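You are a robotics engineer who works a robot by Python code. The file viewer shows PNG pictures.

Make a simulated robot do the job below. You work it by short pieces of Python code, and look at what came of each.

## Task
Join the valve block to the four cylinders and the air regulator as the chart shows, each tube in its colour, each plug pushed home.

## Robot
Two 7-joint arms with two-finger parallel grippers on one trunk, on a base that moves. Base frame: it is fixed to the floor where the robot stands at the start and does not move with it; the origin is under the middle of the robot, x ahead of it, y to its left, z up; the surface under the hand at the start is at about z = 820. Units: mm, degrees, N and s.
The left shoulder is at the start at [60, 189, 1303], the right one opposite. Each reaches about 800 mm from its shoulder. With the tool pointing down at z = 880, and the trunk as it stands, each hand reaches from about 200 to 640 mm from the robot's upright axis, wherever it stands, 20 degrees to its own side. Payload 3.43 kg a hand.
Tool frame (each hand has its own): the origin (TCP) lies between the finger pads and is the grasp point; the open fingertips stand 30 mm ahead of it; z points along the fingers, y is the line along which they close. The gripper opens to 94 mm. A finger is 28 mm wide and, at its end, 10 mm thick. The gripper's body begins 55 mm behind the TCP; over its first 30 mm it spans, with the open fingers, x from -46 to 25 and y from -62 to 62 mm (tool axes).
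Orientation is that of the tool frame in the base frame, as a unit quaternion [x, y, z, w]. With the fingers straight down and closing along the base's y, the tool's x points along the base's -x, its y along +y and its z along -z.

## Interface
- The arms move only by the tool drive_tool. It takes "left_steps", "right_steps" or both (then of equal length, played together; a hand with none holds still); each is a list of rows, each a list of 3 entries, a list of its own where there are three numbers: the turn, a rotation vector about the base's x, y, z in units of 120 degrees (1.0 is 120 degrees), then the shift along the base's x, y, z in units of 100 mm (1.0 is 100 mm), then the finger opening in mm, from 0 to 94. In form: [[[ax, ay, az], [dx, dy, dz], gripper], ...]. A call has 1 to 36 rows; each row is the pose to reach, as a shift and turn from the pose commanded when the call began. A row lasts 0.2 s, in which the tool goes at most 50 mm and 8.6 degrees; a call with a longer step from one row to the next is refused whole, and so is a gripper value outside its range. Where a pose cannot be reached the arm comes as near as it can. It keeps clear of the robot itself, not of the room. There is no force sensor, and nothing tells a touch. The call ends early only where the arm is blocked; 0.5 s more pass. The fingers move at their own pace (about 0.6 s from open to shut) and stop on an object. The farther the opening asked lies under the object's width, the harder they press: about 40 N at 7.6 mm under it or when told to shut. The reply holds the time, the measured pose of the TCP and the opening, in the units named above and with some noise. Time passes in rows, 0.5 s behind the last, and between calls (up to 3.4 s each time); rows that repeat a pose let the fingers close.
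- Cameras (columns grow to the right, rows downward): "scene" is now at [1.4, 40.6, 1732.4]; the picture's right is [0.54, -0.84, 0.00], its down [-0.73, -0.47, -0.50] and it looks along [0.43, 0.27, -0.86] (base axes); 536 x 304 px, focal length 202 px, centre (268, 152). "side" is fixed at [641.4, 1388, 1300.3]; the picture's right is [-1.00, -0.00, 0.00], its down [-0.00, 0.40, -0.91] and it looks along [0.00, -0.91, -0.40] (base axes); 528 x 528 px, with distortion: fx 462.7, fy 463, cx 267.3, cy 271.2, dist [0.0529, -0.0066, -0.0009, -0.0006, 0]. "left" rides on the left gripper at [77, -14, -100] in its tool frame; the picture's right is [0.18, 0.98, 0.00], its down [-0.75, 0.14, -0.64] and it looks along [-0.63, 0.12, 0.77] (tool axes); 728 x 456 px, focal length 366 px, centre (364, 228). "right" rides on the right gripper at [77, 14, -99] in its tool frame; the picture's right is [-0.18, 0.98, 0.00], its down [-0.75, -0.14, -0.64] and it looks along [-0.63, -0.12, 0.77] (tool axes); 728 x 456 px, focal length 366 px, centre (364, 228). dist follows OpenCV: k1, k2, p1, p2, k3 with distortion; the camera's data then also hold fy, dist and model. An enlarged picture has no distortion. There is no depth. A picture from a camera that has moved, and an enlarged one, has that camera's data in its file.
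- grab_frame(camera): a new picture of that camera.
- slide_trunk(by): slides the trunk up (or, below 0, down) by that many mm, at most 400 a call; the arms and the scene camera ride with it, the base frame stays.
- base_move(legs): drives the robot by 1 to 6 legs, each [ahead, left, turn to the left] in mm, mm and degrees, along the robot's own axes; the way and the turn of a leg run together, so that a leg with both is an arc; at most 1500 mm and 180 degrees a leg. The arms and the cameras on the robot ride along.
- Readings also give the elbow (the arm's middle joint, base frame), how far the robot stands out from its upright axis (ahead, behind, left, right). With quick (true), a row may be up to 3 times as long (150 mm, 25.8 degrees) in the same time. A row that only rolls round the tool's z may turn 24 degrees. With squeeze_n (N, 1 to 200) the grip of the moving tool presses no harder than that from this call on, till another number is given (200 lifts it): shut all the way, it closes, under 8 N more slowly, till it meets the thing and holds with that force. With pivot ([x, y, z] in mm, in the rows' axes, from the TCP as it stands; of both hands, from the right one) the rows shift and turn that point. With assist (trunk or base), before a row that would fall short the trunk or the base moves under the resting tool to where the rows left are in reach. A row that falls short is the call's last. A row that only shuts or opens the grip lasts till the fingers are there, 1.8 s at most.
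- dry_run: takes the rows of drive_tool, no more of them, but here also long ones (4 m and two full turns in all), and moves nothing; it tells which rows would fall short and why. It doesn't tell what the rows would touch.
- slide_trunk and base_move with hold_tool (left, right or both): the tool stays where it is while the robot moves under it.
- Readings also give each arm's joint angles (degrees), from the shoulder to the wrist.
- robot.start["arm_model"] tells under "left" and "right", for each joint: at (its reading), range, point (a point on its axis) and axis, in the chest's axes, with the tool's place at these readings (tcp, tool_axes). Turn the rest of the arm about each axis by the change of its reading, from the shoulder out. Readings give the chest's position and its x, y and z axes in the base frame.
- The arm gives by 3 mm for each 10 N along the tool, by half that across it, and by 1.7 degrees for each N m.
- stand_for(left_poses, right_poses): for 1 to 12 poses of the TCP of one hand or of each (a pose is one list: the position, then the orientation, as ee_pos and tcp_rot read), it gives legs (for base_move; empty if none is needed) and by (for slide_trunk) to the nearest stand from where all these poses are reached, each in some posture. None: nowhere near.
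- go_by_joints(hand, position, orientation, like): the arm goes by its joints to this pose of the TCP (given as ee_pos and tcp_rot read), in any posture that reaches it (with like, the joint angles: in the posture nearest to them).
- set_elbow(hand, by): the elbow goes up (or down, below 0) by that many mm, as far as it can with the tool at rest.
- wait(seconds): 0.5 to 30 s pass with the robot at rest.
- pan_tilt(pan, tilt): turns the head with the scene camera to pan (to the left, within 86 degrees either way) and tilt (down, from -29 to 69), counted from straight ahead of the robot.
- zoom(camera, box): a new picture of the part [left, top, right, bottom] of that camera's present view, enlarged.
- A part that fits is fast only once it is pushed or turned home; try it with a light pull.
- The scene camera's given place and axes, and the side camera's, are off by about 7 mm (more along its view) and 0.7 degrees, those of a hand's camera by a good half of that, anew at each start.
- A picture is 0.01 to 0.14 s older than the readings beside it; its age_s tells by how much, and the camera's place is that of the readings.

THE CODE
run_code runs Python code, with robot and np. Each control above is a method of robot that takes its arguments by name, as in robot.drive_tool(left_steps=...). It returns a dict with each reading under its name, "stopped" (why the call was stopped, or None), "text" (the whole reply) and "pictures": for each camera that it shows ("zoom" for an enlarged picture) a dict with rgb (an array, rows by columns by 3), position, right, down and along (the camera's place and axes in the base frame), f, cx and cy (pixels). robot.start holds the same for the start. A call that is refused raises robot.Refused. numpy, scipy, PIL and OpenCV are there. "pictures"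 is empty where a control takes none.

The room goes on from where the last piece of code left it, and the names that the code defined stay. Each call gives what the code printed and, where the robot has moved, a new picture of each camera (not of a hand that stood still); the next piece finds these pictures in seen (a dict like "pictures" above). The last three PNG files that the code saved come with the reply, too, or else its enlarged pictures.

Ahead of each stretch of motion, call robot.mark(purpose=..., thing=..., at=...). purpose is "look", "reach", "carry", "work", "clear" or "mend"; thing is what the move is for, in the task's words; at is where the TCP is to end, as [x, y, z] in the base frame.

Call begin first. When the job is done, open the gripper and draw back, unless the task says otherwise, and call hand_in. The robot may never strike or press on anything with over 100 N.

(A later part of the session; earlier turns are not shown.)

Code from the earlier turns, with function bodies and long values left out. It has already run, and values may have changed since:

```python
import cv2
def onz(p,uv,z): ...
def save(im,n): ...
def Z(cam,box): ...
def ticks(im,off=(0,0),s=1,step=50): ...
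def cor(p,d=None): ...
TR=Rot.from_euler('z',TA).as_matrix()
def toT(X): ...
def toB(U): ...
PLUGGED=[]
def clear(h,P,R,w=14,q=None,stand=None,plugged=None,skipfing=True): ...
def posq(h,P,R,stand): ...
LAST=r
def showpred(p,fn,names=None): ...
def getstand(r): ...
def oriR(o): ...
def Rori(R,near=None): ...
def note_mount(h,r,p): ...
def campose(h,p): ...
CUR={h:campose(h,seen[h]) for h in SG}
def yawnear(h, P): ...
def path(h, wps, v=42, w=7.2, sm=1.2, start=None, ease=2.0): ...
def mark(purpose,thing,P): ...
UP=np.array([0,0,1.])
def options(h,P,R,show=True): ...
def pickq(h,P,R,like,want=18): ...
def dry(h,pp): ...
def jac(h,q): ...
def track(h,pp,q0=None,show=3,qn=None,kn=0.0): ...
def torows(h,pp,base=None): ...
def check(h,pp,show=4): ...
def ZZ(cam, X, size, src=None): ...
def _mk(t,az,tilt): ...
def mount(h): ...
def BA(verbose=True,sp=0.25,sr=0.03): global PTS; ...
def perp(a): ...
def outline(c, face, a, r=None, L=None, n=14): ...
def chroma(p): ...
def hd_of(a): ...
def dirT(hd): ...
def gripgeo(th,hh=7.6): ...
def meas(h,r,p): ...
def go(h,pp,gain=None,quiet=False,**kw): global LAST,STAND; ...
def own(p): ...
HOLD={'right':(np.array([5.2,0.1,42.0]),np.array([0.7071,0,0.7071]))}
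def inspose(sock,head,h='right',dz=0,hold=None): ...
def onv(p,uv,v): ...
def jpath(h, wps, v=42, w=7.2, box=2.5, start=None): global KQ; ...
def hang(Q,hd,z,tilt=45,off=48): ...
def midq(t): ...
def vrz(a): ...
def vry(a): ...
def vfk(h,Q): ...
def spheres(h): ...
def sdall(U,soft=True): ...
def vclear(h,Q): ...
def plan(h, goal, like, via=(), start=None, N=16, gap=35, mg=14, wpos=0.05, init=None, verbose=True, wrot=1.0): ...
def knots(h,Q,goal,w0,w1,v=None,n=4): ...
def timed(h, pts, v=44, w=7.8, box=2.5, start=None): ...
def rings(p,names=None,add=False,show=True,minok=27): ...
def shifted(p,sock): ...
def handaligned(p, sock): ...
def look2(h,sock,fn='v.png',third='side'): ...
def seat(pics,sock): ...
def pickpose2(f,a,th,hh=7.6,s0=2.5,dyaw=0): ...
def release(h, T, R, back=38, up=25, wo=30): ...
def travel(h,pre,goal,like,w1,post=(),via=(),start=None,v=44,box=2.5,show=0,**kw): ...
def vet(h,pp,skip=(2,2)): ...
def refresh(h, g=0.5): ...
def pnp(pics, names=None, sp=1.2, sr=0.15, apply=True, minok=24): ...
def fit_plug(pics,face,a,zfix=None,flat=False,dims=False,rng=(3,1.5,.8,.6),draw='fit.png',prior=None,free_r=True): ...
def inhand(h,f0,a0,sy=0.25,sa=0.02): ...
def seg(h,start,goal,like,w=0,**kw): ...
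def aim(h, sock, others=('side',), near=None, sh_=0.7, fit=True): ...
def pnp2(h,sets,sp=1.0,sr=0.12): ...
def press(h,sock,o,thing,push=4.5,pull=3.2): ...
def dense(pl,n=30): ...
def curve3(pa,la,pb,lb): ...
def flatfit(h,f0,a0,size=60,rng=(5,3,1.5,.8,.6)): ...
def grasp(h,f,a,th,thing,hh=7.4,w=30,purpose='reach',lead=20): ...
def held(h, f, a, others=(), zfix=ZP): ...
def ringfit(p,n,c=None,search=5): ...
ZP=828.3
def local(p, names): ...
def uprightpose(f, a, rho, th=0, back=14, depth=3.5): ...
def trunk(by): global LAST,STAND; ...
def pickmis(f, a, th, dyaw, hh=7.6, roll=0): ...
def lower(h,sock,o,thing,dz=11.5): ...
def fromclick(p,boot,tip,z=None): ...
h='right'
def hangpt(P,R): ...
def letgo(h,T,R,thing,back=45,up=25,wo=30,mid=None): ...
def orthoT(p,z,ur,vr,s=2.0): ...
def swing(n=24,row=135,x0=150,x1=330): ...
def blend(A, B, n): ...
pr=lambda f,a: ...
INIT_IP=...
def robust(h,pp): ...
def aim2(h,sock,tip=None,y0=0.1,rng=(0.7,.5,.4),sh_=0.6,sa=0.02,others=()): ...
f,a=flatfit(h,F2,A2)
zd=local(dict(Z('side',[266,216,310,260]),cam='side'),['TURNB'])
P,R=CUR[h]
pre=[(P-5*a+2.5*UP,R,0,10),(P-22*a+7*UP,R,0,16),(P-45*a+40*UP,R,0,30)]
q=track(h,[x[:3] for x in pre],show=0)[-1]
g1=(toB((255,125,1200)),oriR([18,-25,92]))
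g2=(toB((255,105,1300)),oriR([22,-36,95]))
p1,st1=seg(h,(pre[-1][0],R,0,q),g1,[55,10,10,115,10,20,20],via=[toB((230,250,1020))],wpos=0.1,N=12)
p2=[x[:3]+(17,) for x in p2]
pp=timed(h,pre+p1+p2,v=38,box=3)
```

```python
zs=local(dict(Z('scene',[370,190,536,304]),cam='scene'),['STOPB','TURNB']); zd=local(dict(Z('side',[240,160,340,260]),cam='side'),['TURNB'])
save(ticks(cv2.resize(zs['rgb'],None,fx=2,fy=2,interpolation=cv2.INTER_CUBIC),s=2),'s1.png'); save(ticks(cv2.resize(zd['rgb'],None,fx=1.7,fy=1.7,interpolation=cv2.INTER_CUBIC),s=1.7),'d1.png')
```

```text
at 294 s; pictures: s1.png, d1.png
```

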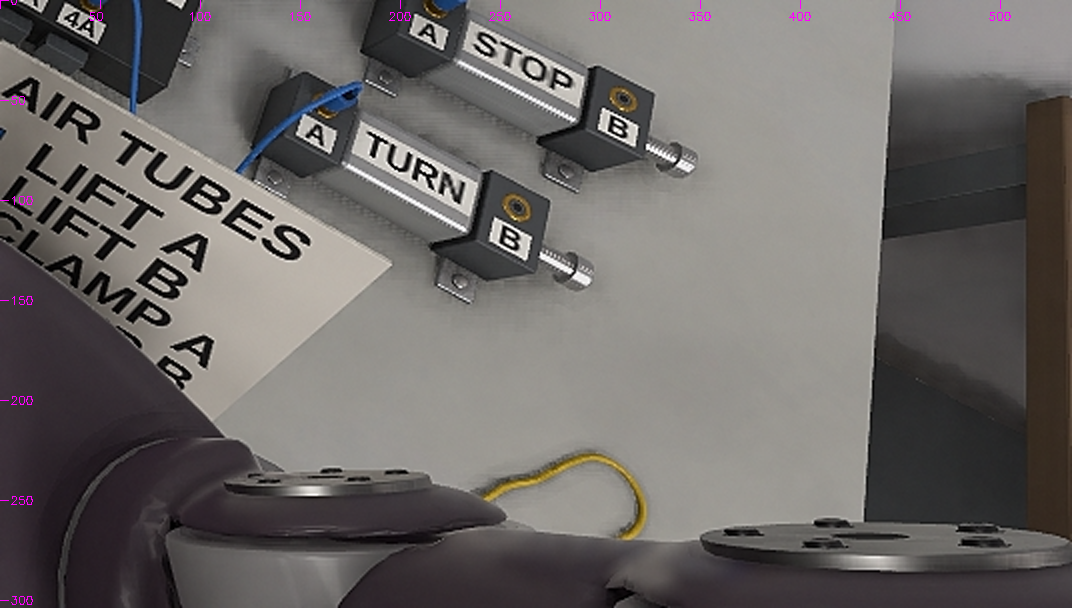

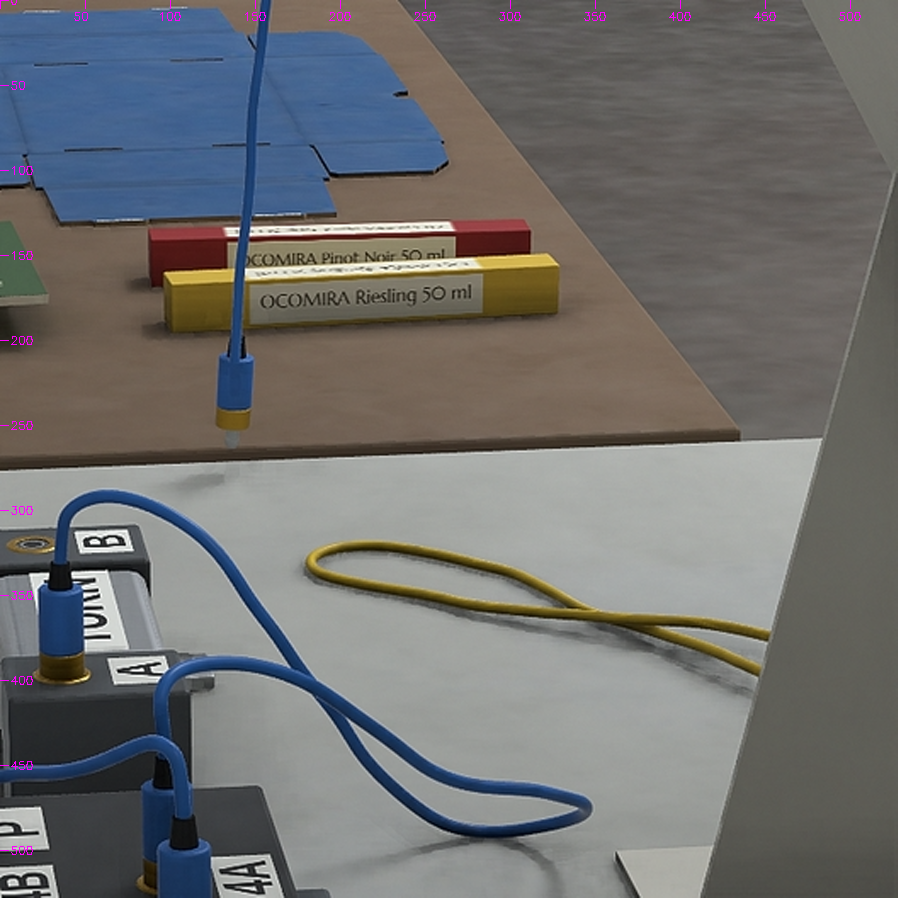

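```python
for uv in [(182,332),(225,322),(300,338),(350,360),(250,350),(450,373),(445,393),(118,283)]: print(uv,toT(onz(cor(zd),uv,823)).round())
for uv in [(295,228),(322,255),(245,247)]: print(uv,toT(onz(cor(zs),uv,823)).round())
ims=[]
for i in range(8):
    z=dict(Z('side',[246,180,290,224]),cam='side'); ims.append(z['rgb'][100:480,130:330])
save(np.concatenate(ims,1),'sw.png')
```

```text
(182, 332) [270. 142. 823.]
(225, 322) [240. 126. 823.]
(300, 338) [199. 164. 823.]
(350, 360) [176. 209. 823.]
(250, 350) [233. 182. 823.]
(450, 373) [122. 240. 823.]
(445, 393) [133. 275. 823.]
(118, 283) [298.  33. 823.]
(295, 228) [265. 154. 823.]
(322, 255) [252. 120. 823.]
(245, 247) [208. 205. 823.]
at 299 s; pictures: sw.png
```

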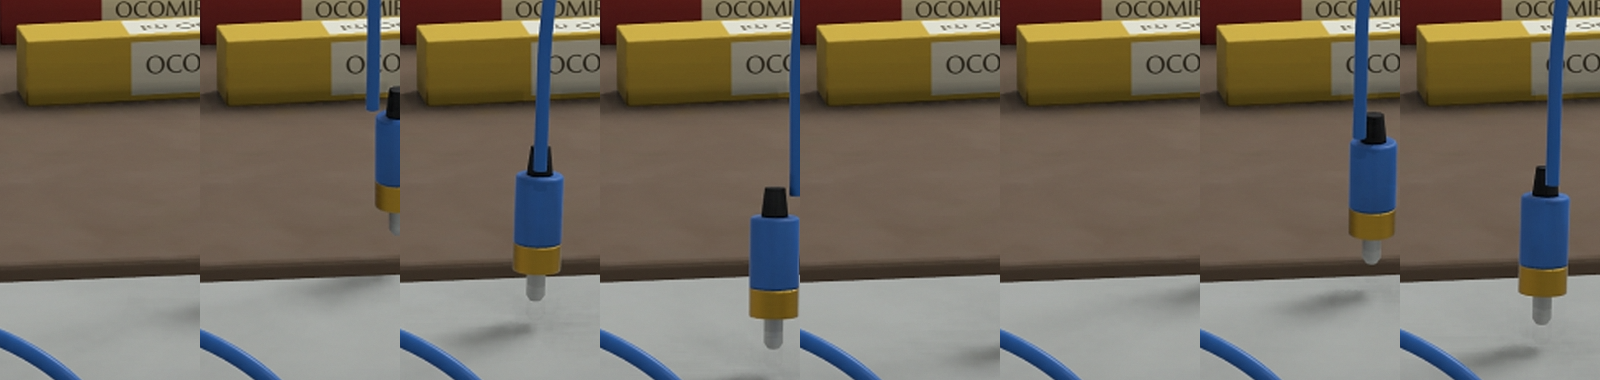

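```python
for u in (275,290,305,320):
    for th in (44,40,36):
        Pp,Rp,_=pickpose2(toB((u,205,ZP)),dirT(-97),th,8.1); print(u,th,clear(h,Pp,Rp,26))
P,R=CUR[h]; q=np.array(LAST['right_joint angles'])
gi=inspose('2A',-75,dz=22); gpre=(gi[0]+28*UP+TR@[-10,-4,0],gi[1]); options(h,*gi)
gA=(toB((265,135,1272)),oriR([23,-33,97]))
pA,stA=seg(h,(P,R,0,q),gA,q,N=3); A_=timed(h,[x[:3]+(14,) for x in pA],box=2)
pB,stB=seg(h,stA,gpre,[-48,60,10,85,135,-60,-24],via=[toB((305,280,1225)),toB((335,420,1165)),toB((338,570,1060))],wpos=0.25,init=[[33,0,5,125,20,15,25],[8,15,-5,140,55,-5,15],[-25,35,-5,130,100,-32,-5]],N=20)
B_=timed(h,pB+[(gi[0],gi[1],0,15)],v=40,box=3,start=stA)
ppB=blend(A_,B_,2); L=toB((285,80,821))
print([round(np.linalg.norm(x[0]-L)) for x in ppB])
check(h,ppB,show=3); okk=vet(h,ppB) and robust(h,ppB)
```

```text
275 44 {'fing': (16, 'turn2foot'), 'body': (5, 'turn'), 'cam': (117, 'turn'), 'wrist': (47, 'turn')}
275 40 {'fing': (17, 'turn2foot'), 'body': (9, 'turn'), 'cam': (119, 'turn'), 'wrist': (54, 'turn')}
275 36 {'fing': (18, 'turn2foot'), 'body': (14, 'turn'), 'cam': (121, 'turn'), 'wrist': (60, 'turn')}
290 44 {'fing': (7, 'turn2foot'), 'body': (5, 'turn'), 'cam': (111, 'turn'), 'wrist': (40, 'turn')}
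290 40 {'fing': (7, 'turn2foot'), 'body': (9, 'turn'), 'cam': (114, 'turn'), 'wrist': (47, 'turn')}
290 36 {'fing': (7, 'turn2foot'), 'body': (13, 'turn'), 'cam': (116, 'turn'), 'wrist': (54, 'turn')}
305 44 {'fing': (-1, 'turn'), 'body': (-2, 'turn'), 'cam': (107, 'turn'), 'wrist': (37, 'turn')}
305 40 {'fing': (-1, 'turn'), 'body': (-2, 'turn'), 'cam': (110, 'turn'), 'wrist': (45, 'turn')}
305 36 {'fing': (0, 'turn'), 'body': (3, 'turn'), 'cam': (112, 'turn'), 'wrist': (52, 'turn')}
320 44 {'fing': (-14, 'turn'), 'body': (-9, 'turn'), 'cam': (106, 'turn'), 'wrist': (30, 'pTURNA')}
320 40 {'fing': (-14, 'turn'), 'body': (-3, 'turn'), 'cam': (108, 'turn'), 'wrist': (39, 'pTURNA')}
320 36 {'fing': (-14, 'turn'), 'body': (3, 'turn'), 'cam': (109, 'turn'), 'wrist': (49, 'pTURNA')}
   (-1, 1, -1) [-48.  72.   2.  80. 138. -63. -24.] psi 154 m 26 (24, 'block')
plan cost 10 end q [ 51.  -4.  10. 117. -10.  17.  41.] margin 14.0 clear 142.0
plan cost 346 end q [-49.  63.  10.  81. 138. -63. -24.] margin 13.0 clear 31.0
[478, 472, 464, 456, 450, 446, 445, 447, 451, 456, 463, 473, 484, 495, 508, 522, 537, 553, 572, 588, 598, 601, 600, 600, 600]
0 [ 255.  108. 1297.] [ 22. -36.  95.] [ 54.   9. -14. 125. -10.  19.  40.] ('cam', (285, 'chart'))
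3 [ 265.  139. 1272.] [ 23. -32.  97.] [ 51.   8. -13. 129. -10.  17.  41.] ('cam', (253, 'chart'))
6 [ 290.  223. 1243.] [ 24. -18. 102.] [ 42.   5. -12. 134.   7.  23.  30.] ('cam', (215, 'chart'))
9 [ 317.  327. 1203.] [ 27.  -4. 107.] [ 30.   4.  -9. 141.  30.  20.  18.] ('body', (155, 'chart'))
12 [ 339.  428. 1153.] [ 29.   0. 109.] [  9.   3.   6. 141.  66.   5.  -3.] ('body', (94, 'chart'))
15 [ 339.  524. 1090.] [ 25. -11. 110.] [-22.  13.  14. 133.  89. -19.  -0.] ('body', (67, 'chart'))
18 [ 341.  613. 1021.] [ 19. -31. 108.] [-43.  43.   5. 113. 122. -43. -13.] ('arm', (63, 'chart'))
21 [348. 664. 949.] [ 13. -44. 105.] [-48.  68.   0.  87. 137. -62. -23.] ('fing', (38, 'p3A'))
24 [355. 666. 925.] [ 12. -44. 105.] [-48.  73.  -0.  81. 138. -63. -24.] ('fing', (24, 'block'))
rows 25 min margin 4 worst (24, 24, ('fing', (24, 'block')))
rows 25 end q [-48.  73.  -0.  81. 138. -63. -24.] margin 4.0 clear 22.0 row 20 sphere 0
DRY: every row is in reach
[([138.0, -63.0, -24.0], 0.66, 15), ([138.0, -64.0, -25.0], 0.56, 27), ([140.0, -69.0, -30.0], 0.55, 29)]
at 303 s; pictures: scene, side
```

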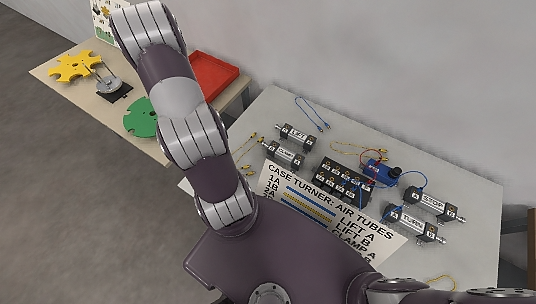

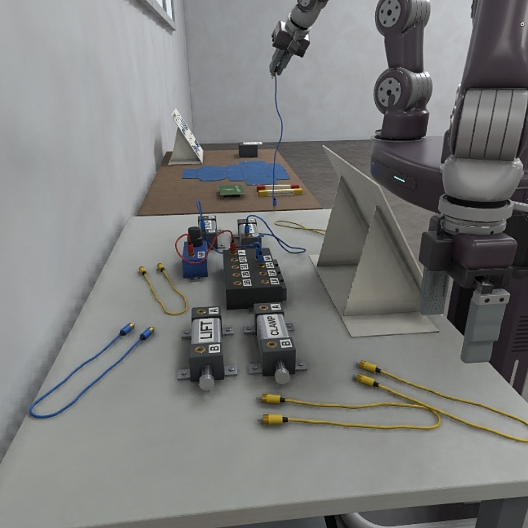

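```python
s=swing(40,row=135); print([int(x[1]) for x in s])
gA=(toB((240,122,1272)),oriR([21,-35,97])); options(h,*gA)
pA,stA=seg(h,(P,R,0,q),gA,q,N=3); A_=timed(h,[x[:3]+(12,) for x in pA],box=2)
pB,stB=seg(h,stA,gpre,[-48,60,10,85,135,-60,-24],via=[toB((285,270,1225)),toB((328,420,1165)),toB((335,570,1060))],wpos=0.25,init=[[36,0,5,125,20,15,25],[8,15,-5,140,55,-5,15],[-25,35,-5,130,100,-32,-5]],N=20)
B_=timed(h,pB+[(gi[0],gi[1],0,15)],v=40,box=3,start=stA)
ppB=blend(A_,B_,2); L=toB((255,80,821))
print([round(np.linalg.norm(x[0]-L)) for x in ppB])
check(h,ppB,show=3); okk=vet(h,ppB) and robust(h,ppB)
```

```text
[283, 282, 280, 280, 282, 283, 282, 281, 281, 282, 282, 282, 281, 281, 281, 282, 282, 281, 281, 281, 281, 281, 281, 281, 281, 281, 281, 281, 281, 281, 281, 281, 281, 281, 281, 281, 281, 281, 281, 281]
   (1, -1, 1) [ 55.  -5.  10. 119. -11.  16.  39.] psi 124 m 13 (259, 'chart')
plan cost 16 end q [ 55.  -4.   9. 120. -12.  16.  39.] margin 14.0 clear 141.0
plan cost 374 end q [-49.  64.   8.  82. 138. -63. -24.] margin 13.0 clear 30.0
[477, 472, 464, 455, 448, 444, 443, 444, 448, 454, 462, 473, 485, 497, 509, 524, 539, 555, 573, 590, 601, 605, 604, 604, 604]
0 [ 252.  107. 1297.] [ 22. -36.  95.] [ 54.   9. -14. 126. -11.  19.  40.] ('cam', (286, 'chart'))
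3 [ 242.  128. 1273.] [ 20. -33.  97.] [ 54.   7. -13. 130. -11.  17.  39.] ('cam', (260, 'chart'))
6 [ 268.  213. 1243.] [ 21. -18. 102.] [ 45.   4. -12. 134.   5.  26.  29.] ('cam', (222, 'chart'))
9 [ 301.  319. 1204.] [ 24.  -3. 108.] [ 33.   4.  -9. 140.  26.  25.  18.] ('fing', (159, 'chart'))
12 [ 331.  422. 1156.] [ 27.   3. 111.] [ 13.   5.  -1. 144.  58.  10.   1.] ('body', (92, 'chart'))
15 [ 335.  521. 1092.] [ 25.  -8. 111.] [-19.   9.  18. 133.  87. -15.  -1.] ('body', (65, 'chart'))
18 [ 339.  610. 1023.] [ 19. -29. 109.] [-42.  41.   7. 115. 121. -41. -13.] ('body', (62, 'chart'))
21 [348. 663. 950.] [ 13. -43. 105.] [-49.  67.   1.  87. 137. -62. -23.] ('fing', (39, 'p3A'))
24 [355. 666. 925.] [ 12. -44. 105.] [-48.  73.   0.  81. 138. -63. -24.] ('fing', (24, 'block'))
rows 25 min margin 3 worst (24, 24, ('fing', (24, 'block')))
rows 25 end q [-48.  73.   0.  81. 138. -63. -24.] margin 3.0 clear 22.0 row 20 sphere 0
DRY: every row is in reach
[([138.0, -63.0, -24.0], 0.66, 14), ([138.0, -64.0, -25.0], 0.54, 23), ([140.0, -69.0, -29.0], 0.47, 29)]
at 312 s; pictures: scene, side
```

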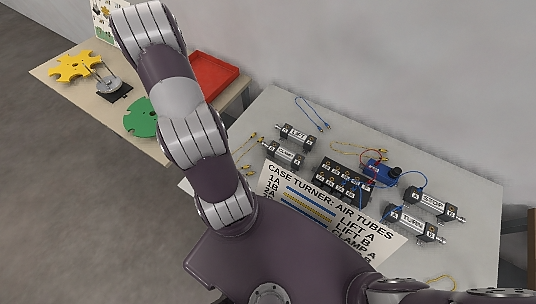

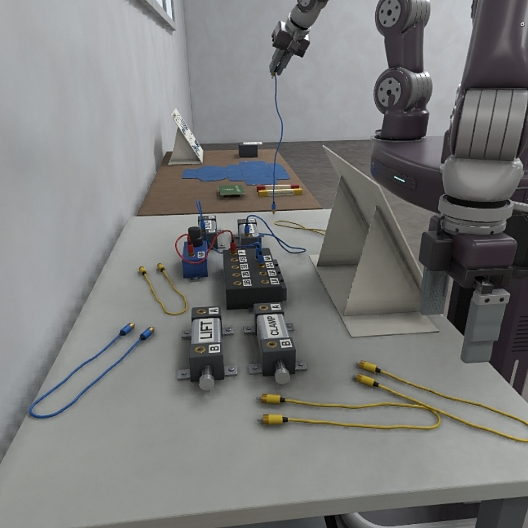

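```python
gi=inspose('2A',-84,dz=22); gpre=(gi[0]+24*UP+TR@[-16,-2,0],gi[1])
pB,stB=seg(h,stA,gpre,[-47,66,8,75,143,-68,-24],via=[toB((285,270,1225)),toB((328,420,1165)),toB((335,570,1060))],wpos=0.25,init=[[36,0,5,125,20,15,25],[8,15,-5,140,55,-5,15],[-25,35,-5,130,100,-32,-5]],N=20)
B_=timed(h,pB+[(gi[0],gi[1],0,15)],v=40,box=3,start=stA)
ppB=blend(A_,B_,2); check(h,ppB,show=0)
if vet(h,ppB) and robust(h,ppB):
    mark('carry','blue tube plug to 2A',gi[0]); r=go(h,ppB,gain=0.8)
```

```text
plan cost 405 end q [-47.  66.   8.  76. 145. -69. -23.] margin 13.0 clear 31.0
rows 25 min margin 3 worst (24, 24, ('fing', (24, 'block')))
rows 25 end q [-46.  77.  -3.  75. 144. -69. -25.] margin 3.0 clear 23.0 row 20 sphere 0
DRY: every row is in reach
[([144.0, -69.0, -25.0], 0.66, 15), ([144.0, -70.0, -26.0], 0.53, 27), ([145.0, -75.0, -29.0], 0.41, 40)]
t 318.0 at [359.5 667.1 925.8] err [ 1.  -0.2  1.2] [0.07, 0.11, -0.03] grip 12.5 q [-46.  79.  -8.  79. 144. -68. -24.] chest z 1236.3 []
at 318 s; pictures: scene, right, side
```

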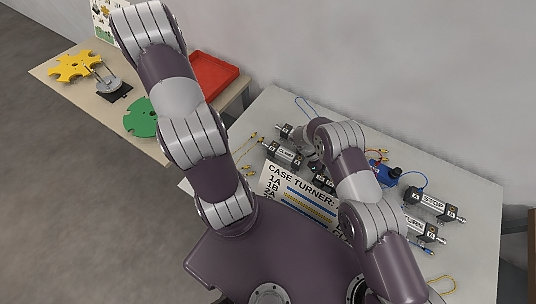

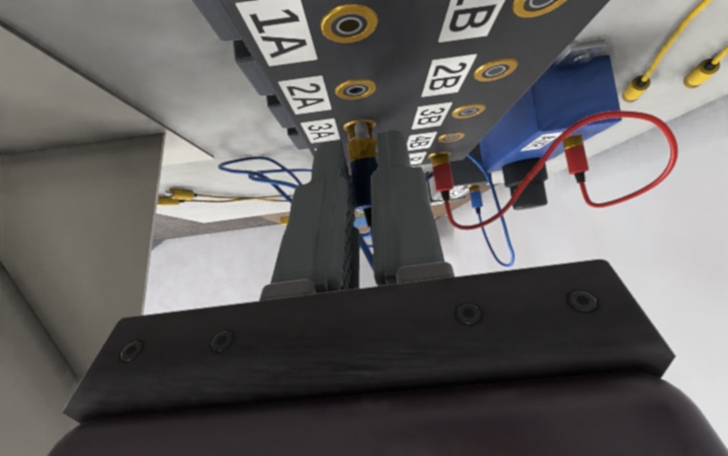

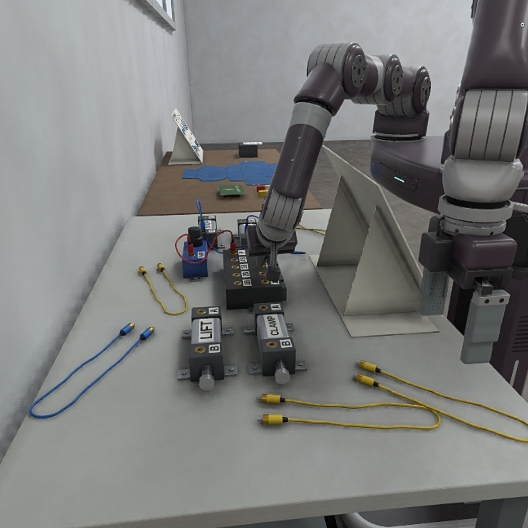

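```python
refresh(h)
o,a,o0=aim(h,'2A',others=())
zs=local(dict(Z('scene',[390,210,496,300]),cam='scene'),['STOPB','TURNB']); save(ticks(cv2.resize(zs['rgb'],None,fx=2,fy=2,interpolation=cv2.INTER_CUBIC),s=2),'s1.png')
```

```text
settled [ 0.4 -0.   0.2]
pnp ['2A'] shift [-0.58, -0.33, 0.7] turn [-0.01, 0.01, -0.0] res 0.1 scales [np.float64(1.013)]
pnp [('2A', 1.013), ('4B', 1.019), ('2B', 1.028), ('1A', 1.014)] shift [-0.62, -0.34, 0.71] turn [-0.03, -0.02, 0.01] res 0.6
prior [0.12, -0.46, 23.62] axis [-0.001, 0.0, -1.0]
fit   [0.23, -0.66, 23.67] axis [-0.004, -0.001, -1.0] [np.float64(-0.04)] (13, 0.45) in tool [5.26, 0.19, 40.78] [0.719, -0.003, 0.695]
at 318 s; pictures: fit.png, s1.png
```

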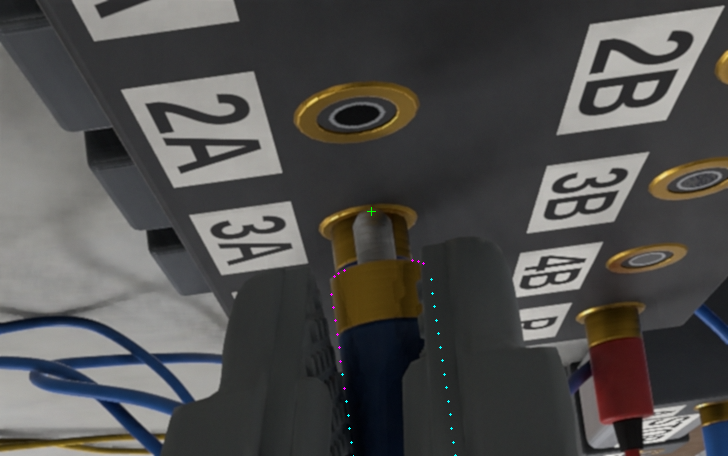

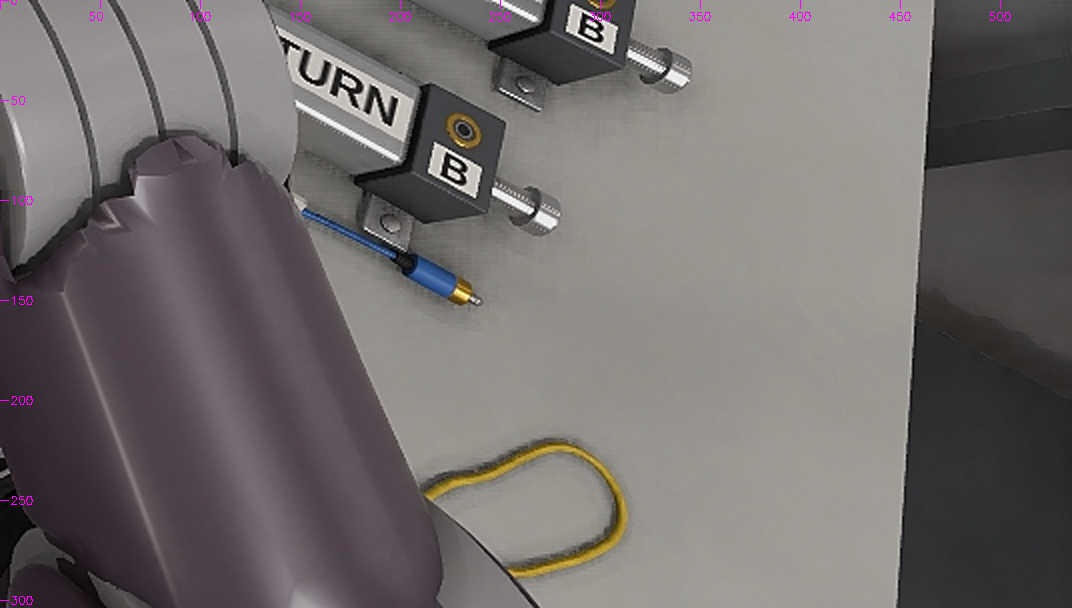

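```python
f,a=fromclick(zs,(198,128),(241,151))
f,a,b,qq=fit_plug([zs],f,a,zfix=828.1,rng=(4,2,1.5,1)); print(toT(f),hd_of(a),np.degrees(np.arcsin(-a[2])),b,qq)
f,a,b,qq=fit_plug([zs],f,a,zfix=ZP,flat=True,rng=(2,1.5,1)); print(toT(f),hd_of(a),b,qq)
for uv in [(181,118),(204,126),(185,97),(206,106)]: print(toT(onz(cor(zs),uv,824)).round())
for th in (44,40,36,32):
    for dy in (0,8,15):
      for roll in (0,-8,8):
        Pp,Rp,_=pickmis(f,a,th,dy,8.1,roll); c=clear(h,Pp,Rp,20); print(th,dy,roll,c['fing'],c['body'],c['wrist'])
```

```text
click length 44.0 [311.4 246.7 828.3] -88.1
[312.  213.8 828.1] -82.93568422766235 12.437241663093973 [np.float64(-0.38)] (39, 0.18)
[312.  212.9 828.3] -88.52855402923016 [np.float64(-0.39)] (34, 0.24)
[314. 262. 824.]
[319. 239. 824.]
[339. 264. 824.]
[342. 242. 824.]
44 0 0 (-1, 'turn2foot') (5, 'turn') (39, 'turn')
44 0 -8 (-2, 'turn') (-3, 'turn') (31, 'pTURNA')
44 0 8 (0, 'turn2foot') (10, 'turn') (43, 'chart')
44 8 0 (-2, 'turn2foot') (5, 'turn') (46, 'turn')
44 8 -8 (-2, 'turn2foot') (-3, 'turn') (38, 'turn')
44 8 8 (-1, 'turn2foot') (11, 'turn') (31, 'chart')
44 15 0 (-2, 'turn2foot') (5, 'turn') (34, 'chart')
44 15 -8 (-3, 'turn2foot') (-3, 'turn') (44, 'turn')
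44 15 8 (-1, 'turn2foot') (12, 'turn') (27, 'chart')
40 0 0 (-2, 'turn2foot') (7, 'turn') (46, 'turn')
40 0 -8 (-2, 'turn') (1, 'turn') (37, 'pTURNA')
40 0 8 (-1, 'turn2foot') (12, 'turn') (51, 'chart')
40 8 0 (-2, 'turn2foot') (9, 'turn') (52, 'turn')
40 8 -8 (-3, 'turn2foot') (1, 'turn') (44, 'pTURNA')
40 8 8 (-1, 'turn2foot') (16, 'turn') (40, 'chart')
40 15 0 (-2, 'turn2foot') (9, 'turn') (45, 'chart')
40 15 -8 (-3, 'turn2foot') (1, 'turn') (50, 'turn')
40 15 8 (-2, 'turn2foot') (16, 'turn') (38, 'chart')
36 0 0 (-2, 'turn2foot') (7, 'turn') (53, 'turn')
36 0 -8 (-2, 'turn2foot') (1, 'turn') (44, 'pTURNA')
36 0 8 (0, 'turn2foot') (14, 'turn') (59, 'turn')
36 8 0 (-2, 'turn2foot') (13, 'turn') (58, 'turn')
36 8 -8 (-3, 'turn2foot') (6, 'turn') (50, 'turn')
36 8 8 (-1, 'turn2foot') (20, 'turn') (51, 'chart')
36 15 0 (-2, 'turn2foot') (13, 'turn') (58, 'chart')
36 15 -8 (-3, 'turn2foot') (6, 'turn') (55, 'turn')
36 15 8 (-3, 'turn2foot') (20, 'turn') (51, 'chart')
32 0 0 (-1, 'turn2foot') (10, 'turn') (60, 'turn')
32 0 -8 (-3, 'turn2foot') (4, 'turn') (52, 'pTURNA')
32 0 8 (0, 'turn2foot') (18, 'turn') (66, 'turn')
32 8 0 (-1, 'turn2foot') (17, 'turn') (64, 'turn')
32 8 -8 (-3, 'turn2foot') (9, 'turn') (56, 'turn')
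32 8 8 (-2, 'turn2foot') (23, 'turn') (63, 'chart')
32 15 0 (-1, 'turn2foot') (17, 'turn') (69, 'turn')
32 15 -8 (-3, 'turn2foot') (9, 'turn') (59, 'turn')
32 15 8 (-3, 'turn2foot') (24, 'turn') (64, 'chart')
at 318 s; pictures: fit.png
```

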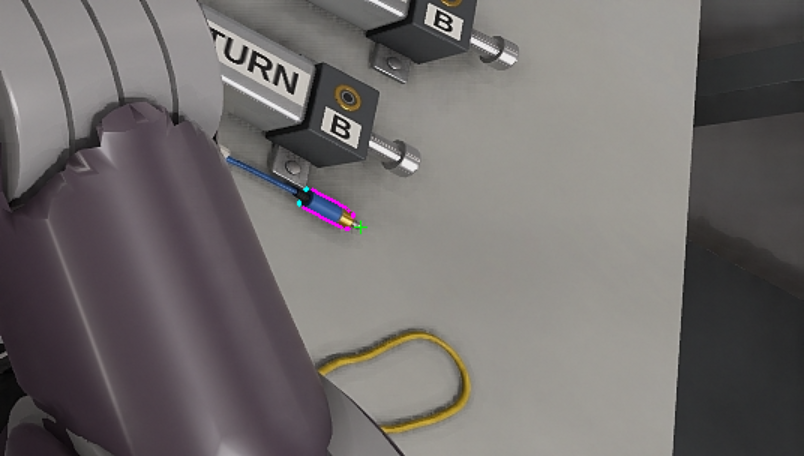

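```python
T,Rr,ok=press(h,'2A',o,'blue tube plug',pull=2.6); print(ok)
```

```text
t 319.8 at [358.6 667.4 898.4] err [0.4 1.1 4.2] [-0.35, -0.36, 0.18] grip 12.5 q [-46.  83.  -8.  75. 144. -68. -24.] chest z 1236.4 []
pressed: hand is [ 0.4  1.1 -0.3] from the seat
t 320.5 at [358.6 667.4 905.5] err [ 0.7  0.7 -2.9] [0.5, -0.09, 0.22] grip 12.5 q [-46.  82.  -8.  76. 144. -67. -24.] chest z 1236.0 []
True
at 320 s; pictures: scene, right, side
```

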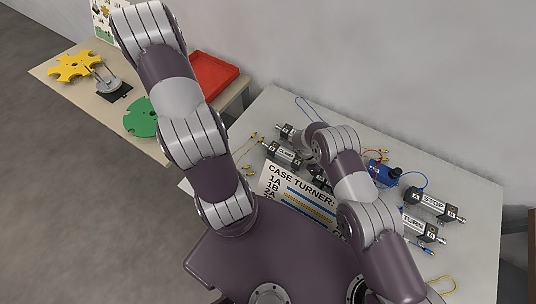

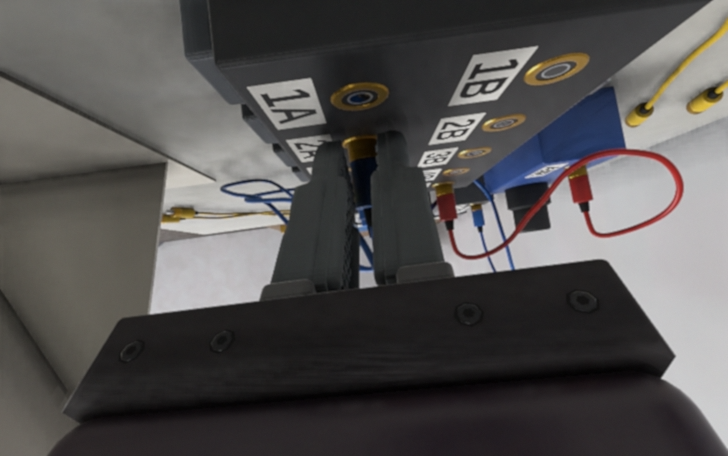

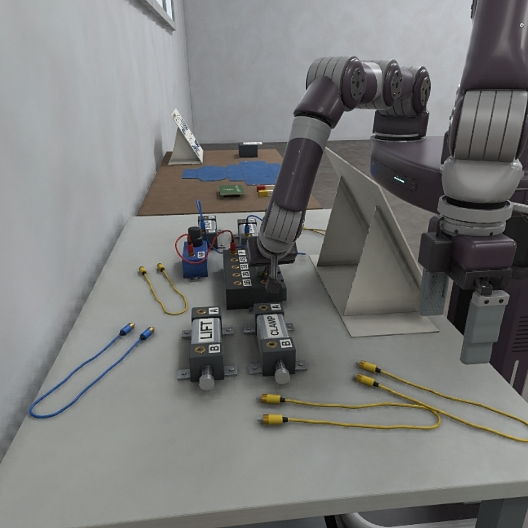

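```python
look2(h,'2A')
zs=local(dict(Z('scene',[400,225,489,275]),cam='scene'),['TURNB'])
f,a,b,qq=fit_plug([zs],f,a*0.99-0.1*UP,zfix=828.1,rng=(4,2,1.5,1)); print(toT(f),hd_of(a),np.degrees(np.arcsin(-a[2])),b,qq); ZS2=zs
```

```text
[312.2 213.1 828.1] -85.65964262862907 6.319810693778825 [np.float64(-0.32)] (34, 0.18)
at 320 s; pictures: v.png, fit.png
```

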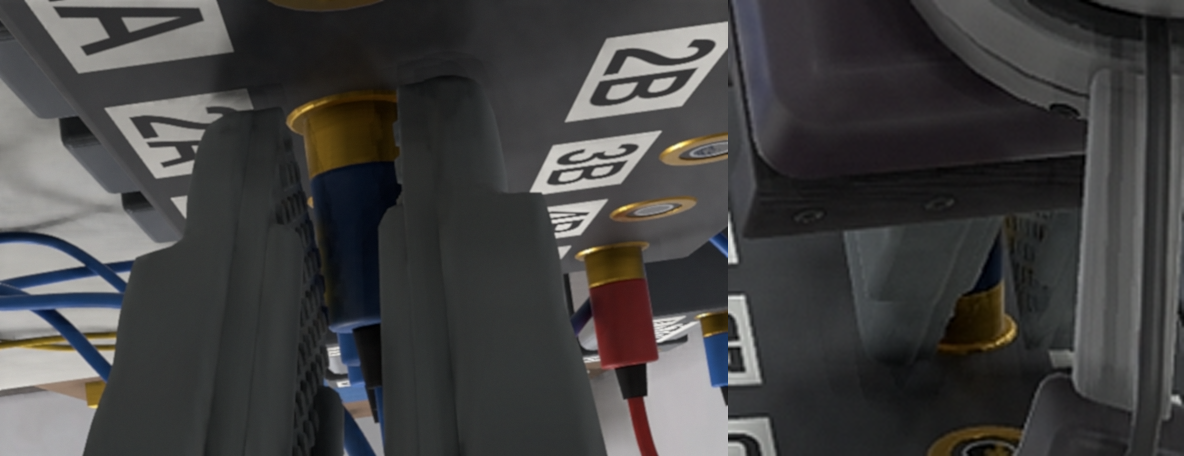

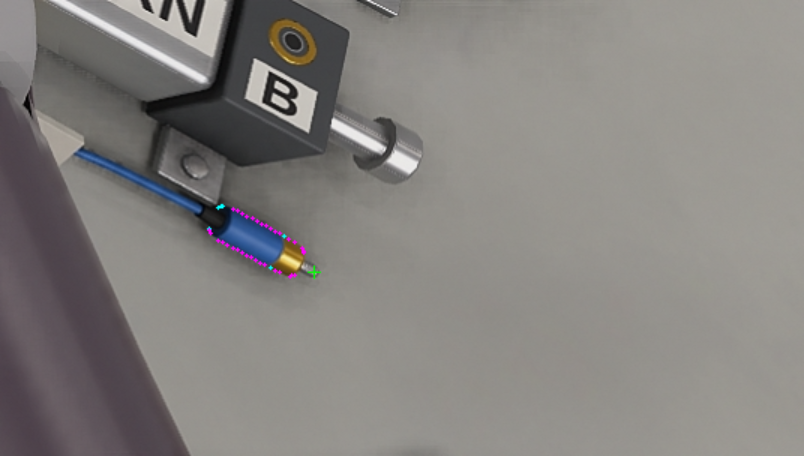

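```python
PLUGGED.append('2A'); F2,A2=f.copy(),a.copy()
r=letgo(h,T,Rr,'blue tube plug in 2A',back=45,up=25,wo=28)
TH=43; Pp,Rp,hold=pickmis(F2,A2,TH,0,7.6,4); print(clear(h,Pp,Rp,22),Rori(Rp)); op=options(h,Pp,Rp)
hov=(Pp+36*UP+TR@[-2,0,0],Rp)
pp=travel(h,[],(Pp+66*UP+TR@[-4,0,0],Rp),[22,36,55,78,-100,30,-25],22,post=[(hov[0],hov[1],22,22)],via=[toB((365,680,1030)),toB((370,540,1050)),toB((345,370,1035))],N=20,gap=60,init=INIT_IP,show=1)
check(h,pp,show=0); okk=vet(h,pp) and robust(h,pp)
zd=dict(Z('side',[225,195,315,285]),cam='side'); save(cv2.resize(zd['rgb'],None,fx=1.6,fy=1.6,interpolation=cv2.INTER_CUBIC),'d1.png')
```

```text
DRY: every row is in reach
t 322.2 at [355.4 699.8 959.2] err [0.4 0.8 0.5] [0.1, -0.28, 0.16] grip 28.4 q [-49.  77. -10.  76. 147. -74. -27.] chest z 1236.0 []
{'fing': (2, 'turn2foot'), 'body': (15, 'turn'), 'cam': (116, 'turn'), 'wrist': (60, 'turn')} [  5.9 -36.4 -87.4]
   (1, -1, 1) [  20.   38.   67.   71. -114.   35.    1.] psi 176 m 20 (2, 'turn2foot')
   (1, -1, -1) [  20.   35.   72.   67. -111.   34.   -3.] psi 174 m 21 (2, 'turn2foot')
   (-1, 1, 1) [ 20.  29.  86.  53.  77. -33. 167.] psi 168 m 5 (2, 'turn2foot')
   (-1, 1, -1) [  20.   67.   13.  110.   51.  -42. -160.] psi 190 m 12 (2, 'turn2foot')
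plan cost 655 end q [  20.   14.   81.   71. -100.   32.  -16.] margin 14.0 clear 43.0
[[ 355.  700.  959.  -49.   74.   -2.   71.  147.  -75.  -27.]
 [ 394.  691. 1024.  -47.   53.    5.   87.  132.  -58.  -32.]
 [ 401.  639. 1029.  -40.   38.   15.  102.  114.  -39.  -35.]
 [ 401.  588. 1030.  -27.   27.   23.  110.   91.  -20.  -38.]
 [ 393.  542. 1035.  -12.   18.   30.  112.   66.   -3.  -40.]
 [ 382.  492. 1046.    0.   12.   35.  107.   39.   13.  -39.]
 [ 363.  429. 1047.    8.    8.   41.  101.   10.   21.  -37.]
 [ 342.  368. 1036.   12.    6.   49.   95.  -17.   26.  -33.]
 [ 325.  318. 1006.   14.    6.   59.   89.  -44.   28.  -28.]
 [ 316.  272.  973.   17.    9.   70.   81.  -72.   30.  -23.]
 [ 304.  244.  922.   20.   14.   81.   71. -100.   32.  -16.]]
rows 30 min margin 5 worst (10, 28, ('fing', (10, 'turn')))
rows 30 end q [ 20.  18.  90.  58. -98.  32. -19.] margin 5.0 clear 22.0 row 27 sphere 0
DRY: every row is in reach
[([-98.0, 32.0, -19.0], 0.41, 23), ([-120.0, 37.0, 8.0], 0.59, 17), ([-108.0, 33.0, -7.0], 0.63, 32)]
at 322 s; pictures: scene, right, side, d1.png
```

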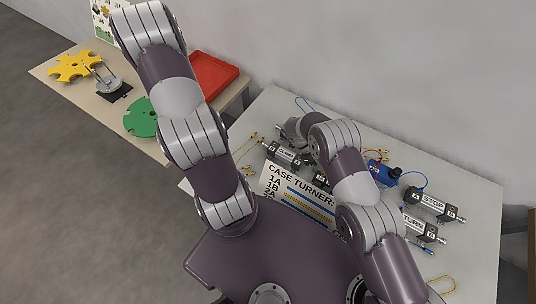

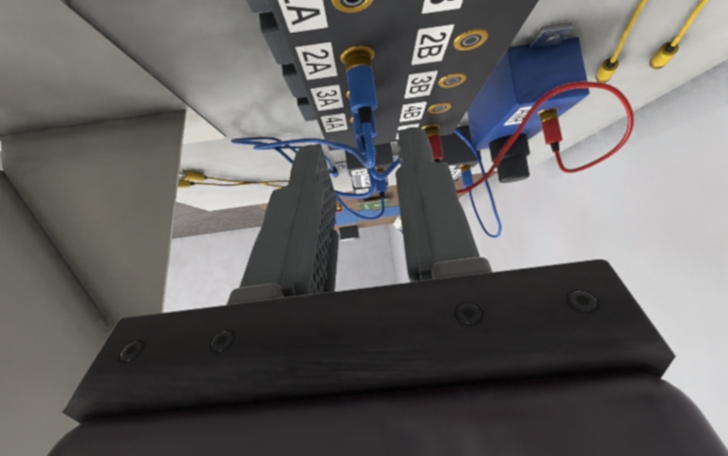

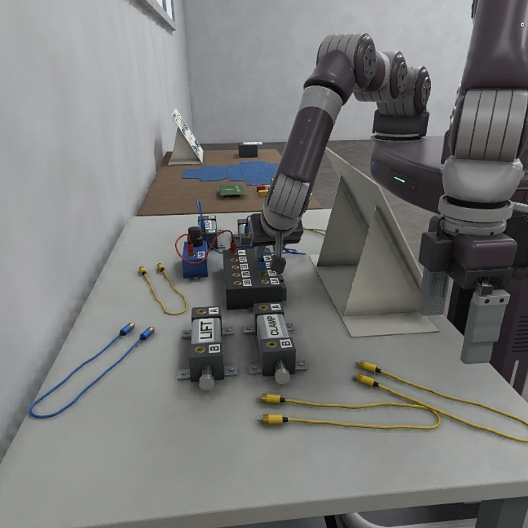

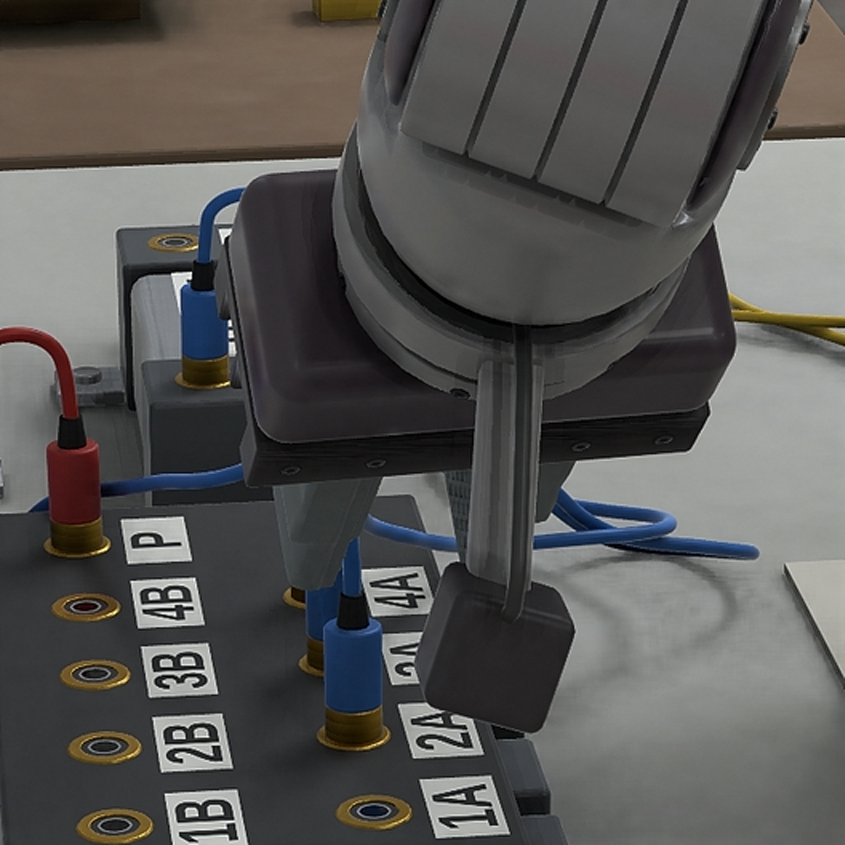

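```python
if okk:
    mark('reach','free plug of the blue tube from 2A',hov[0]); r=go(h,pp,gain=0.8)
```

```text
t 328.7 at [305.1 243.8 891.9] err [-1.4  0.3  0.1] [-0.15, -0.14, -0.05] grip 22.7 q [  20.   23.   79.   68. -105.   33.   -9.] chest z 1236.4 []
at 329 s; pictures: scene, right, side
```

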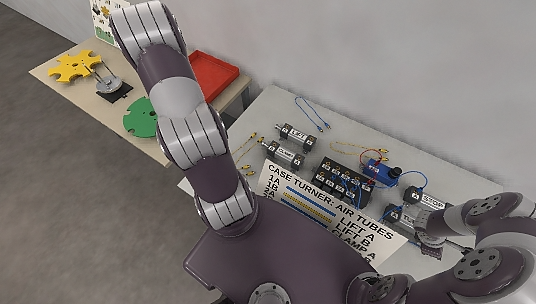

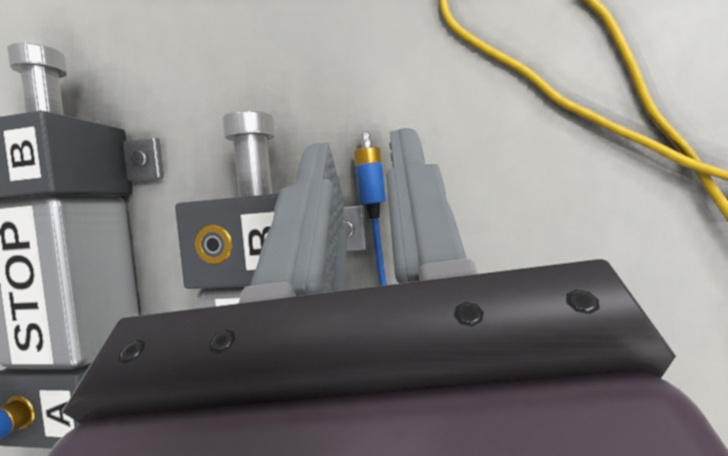

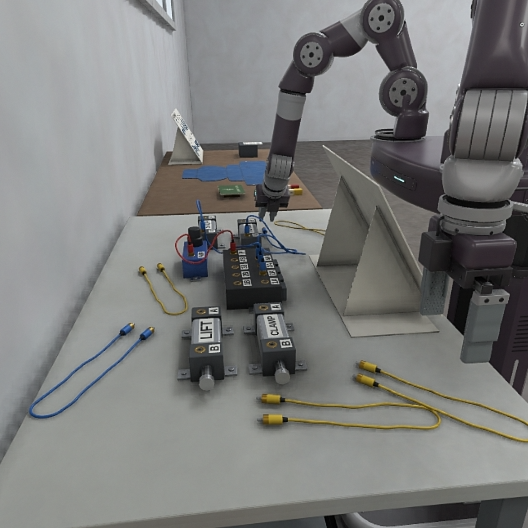

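```python
refresh(h)
zh=own(ZZ(h,F2-14*A2,60)); zdl=local(ZZ('side',F2-25*A2,45),['TURNB'])
f,a,b,qq=fit_plug([zh,zdl],F2,A2,zfix=828.1,rng=(4,2,1.2,.8,.6)); print(toT(f),hd_of(a),np.degrees(np.arcsin(-a[2])),b,qq)
save(cv2.resize(zdl['rgb'],None,fx=2,fy=2,interpolation=cv2.INTER_CUBIC)[100:800,200:900],'d1.png')
```

```text
settled [-1.1  0.5  0.2]
[313.  212.7 828.1] -88.2843101301478 0.8190075974799349 [np.float64(-0.14), np.float64(-0.32)] (77, 0.37)
at 329 s; pictures: fit.png, d1.png
```

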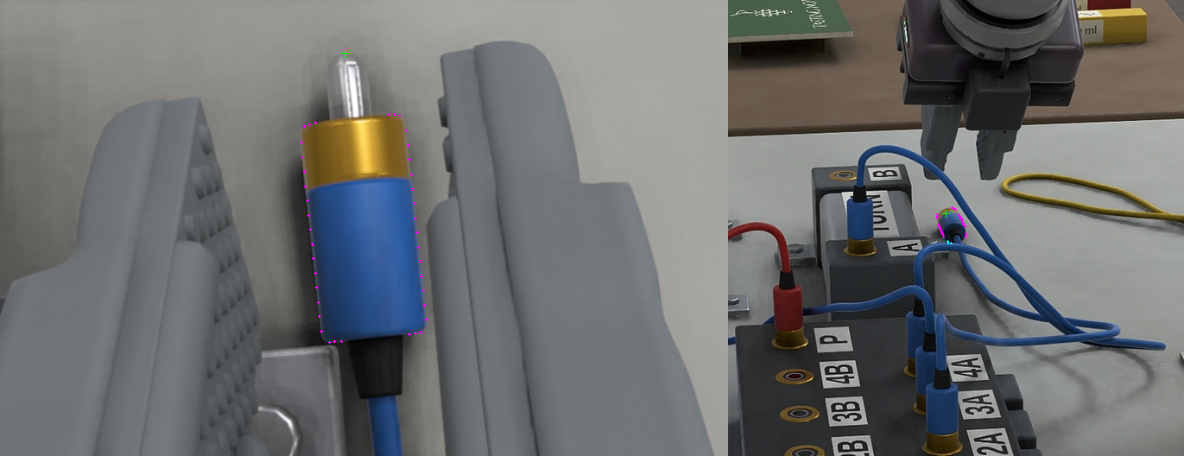

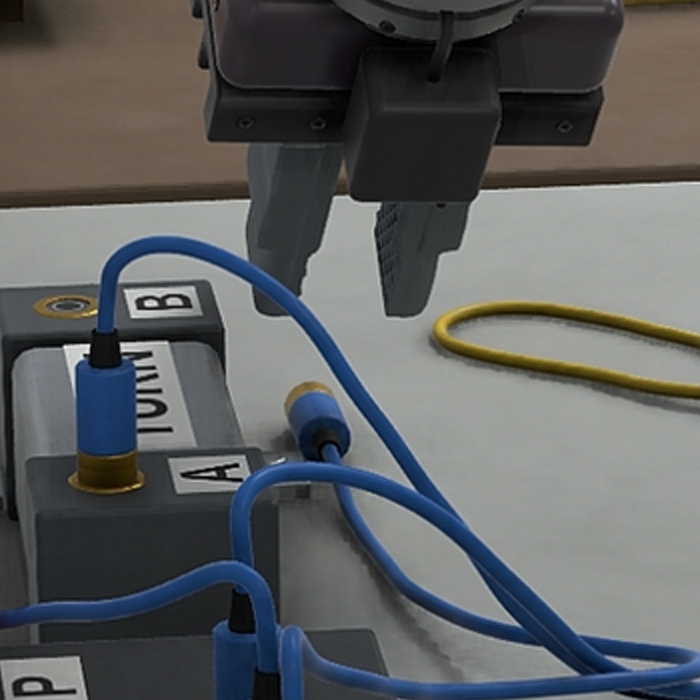

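```python
a=dirT(hd_of(a)); f[2]=ZP; TH=42
Pp,Rp,hold=pickmis(f,a,TH,0,7.2,4); Pp=Pp+0.6*a; hold=(hold[0]-0.6*hold[1],hold[1]); print(clear(h,Pp,Rp,22))
pp=timed(h,[(Pp+20*UP+2*a,Rp,22),(Pp,Rp,22)],v=16,box=1.5)+[(Pp,Rp,0)]
if 'every row' in dry(h,pp)['text']:
    mark('reach','free plug of the blue tube from 2A',Pp); r=go(h,pp,gain=0.4); HOLD[h]=hold
    P,R=CUR[h]; print('C0 z',(P+R@[-14.5,0,30])[2].round(1))
```

```text
{'fing': (0, 'turn2foot'), 'body': (9, 'turn'), 'cam': (112, 'turn'), 'wrist': (47, 'turn')}
DRY: every row is in reach
t 330.4 at [310.  245.1 852.8] err [-0.9 -0.8 -0.7] [0.11, 0.37, 0.16] grip 12.6 q [  16.   36.   78.   58. -103.   40.   -6.] chest z 1236.4 []
C0 z 820.8
at 330 s; pictures: scene, right, side
```

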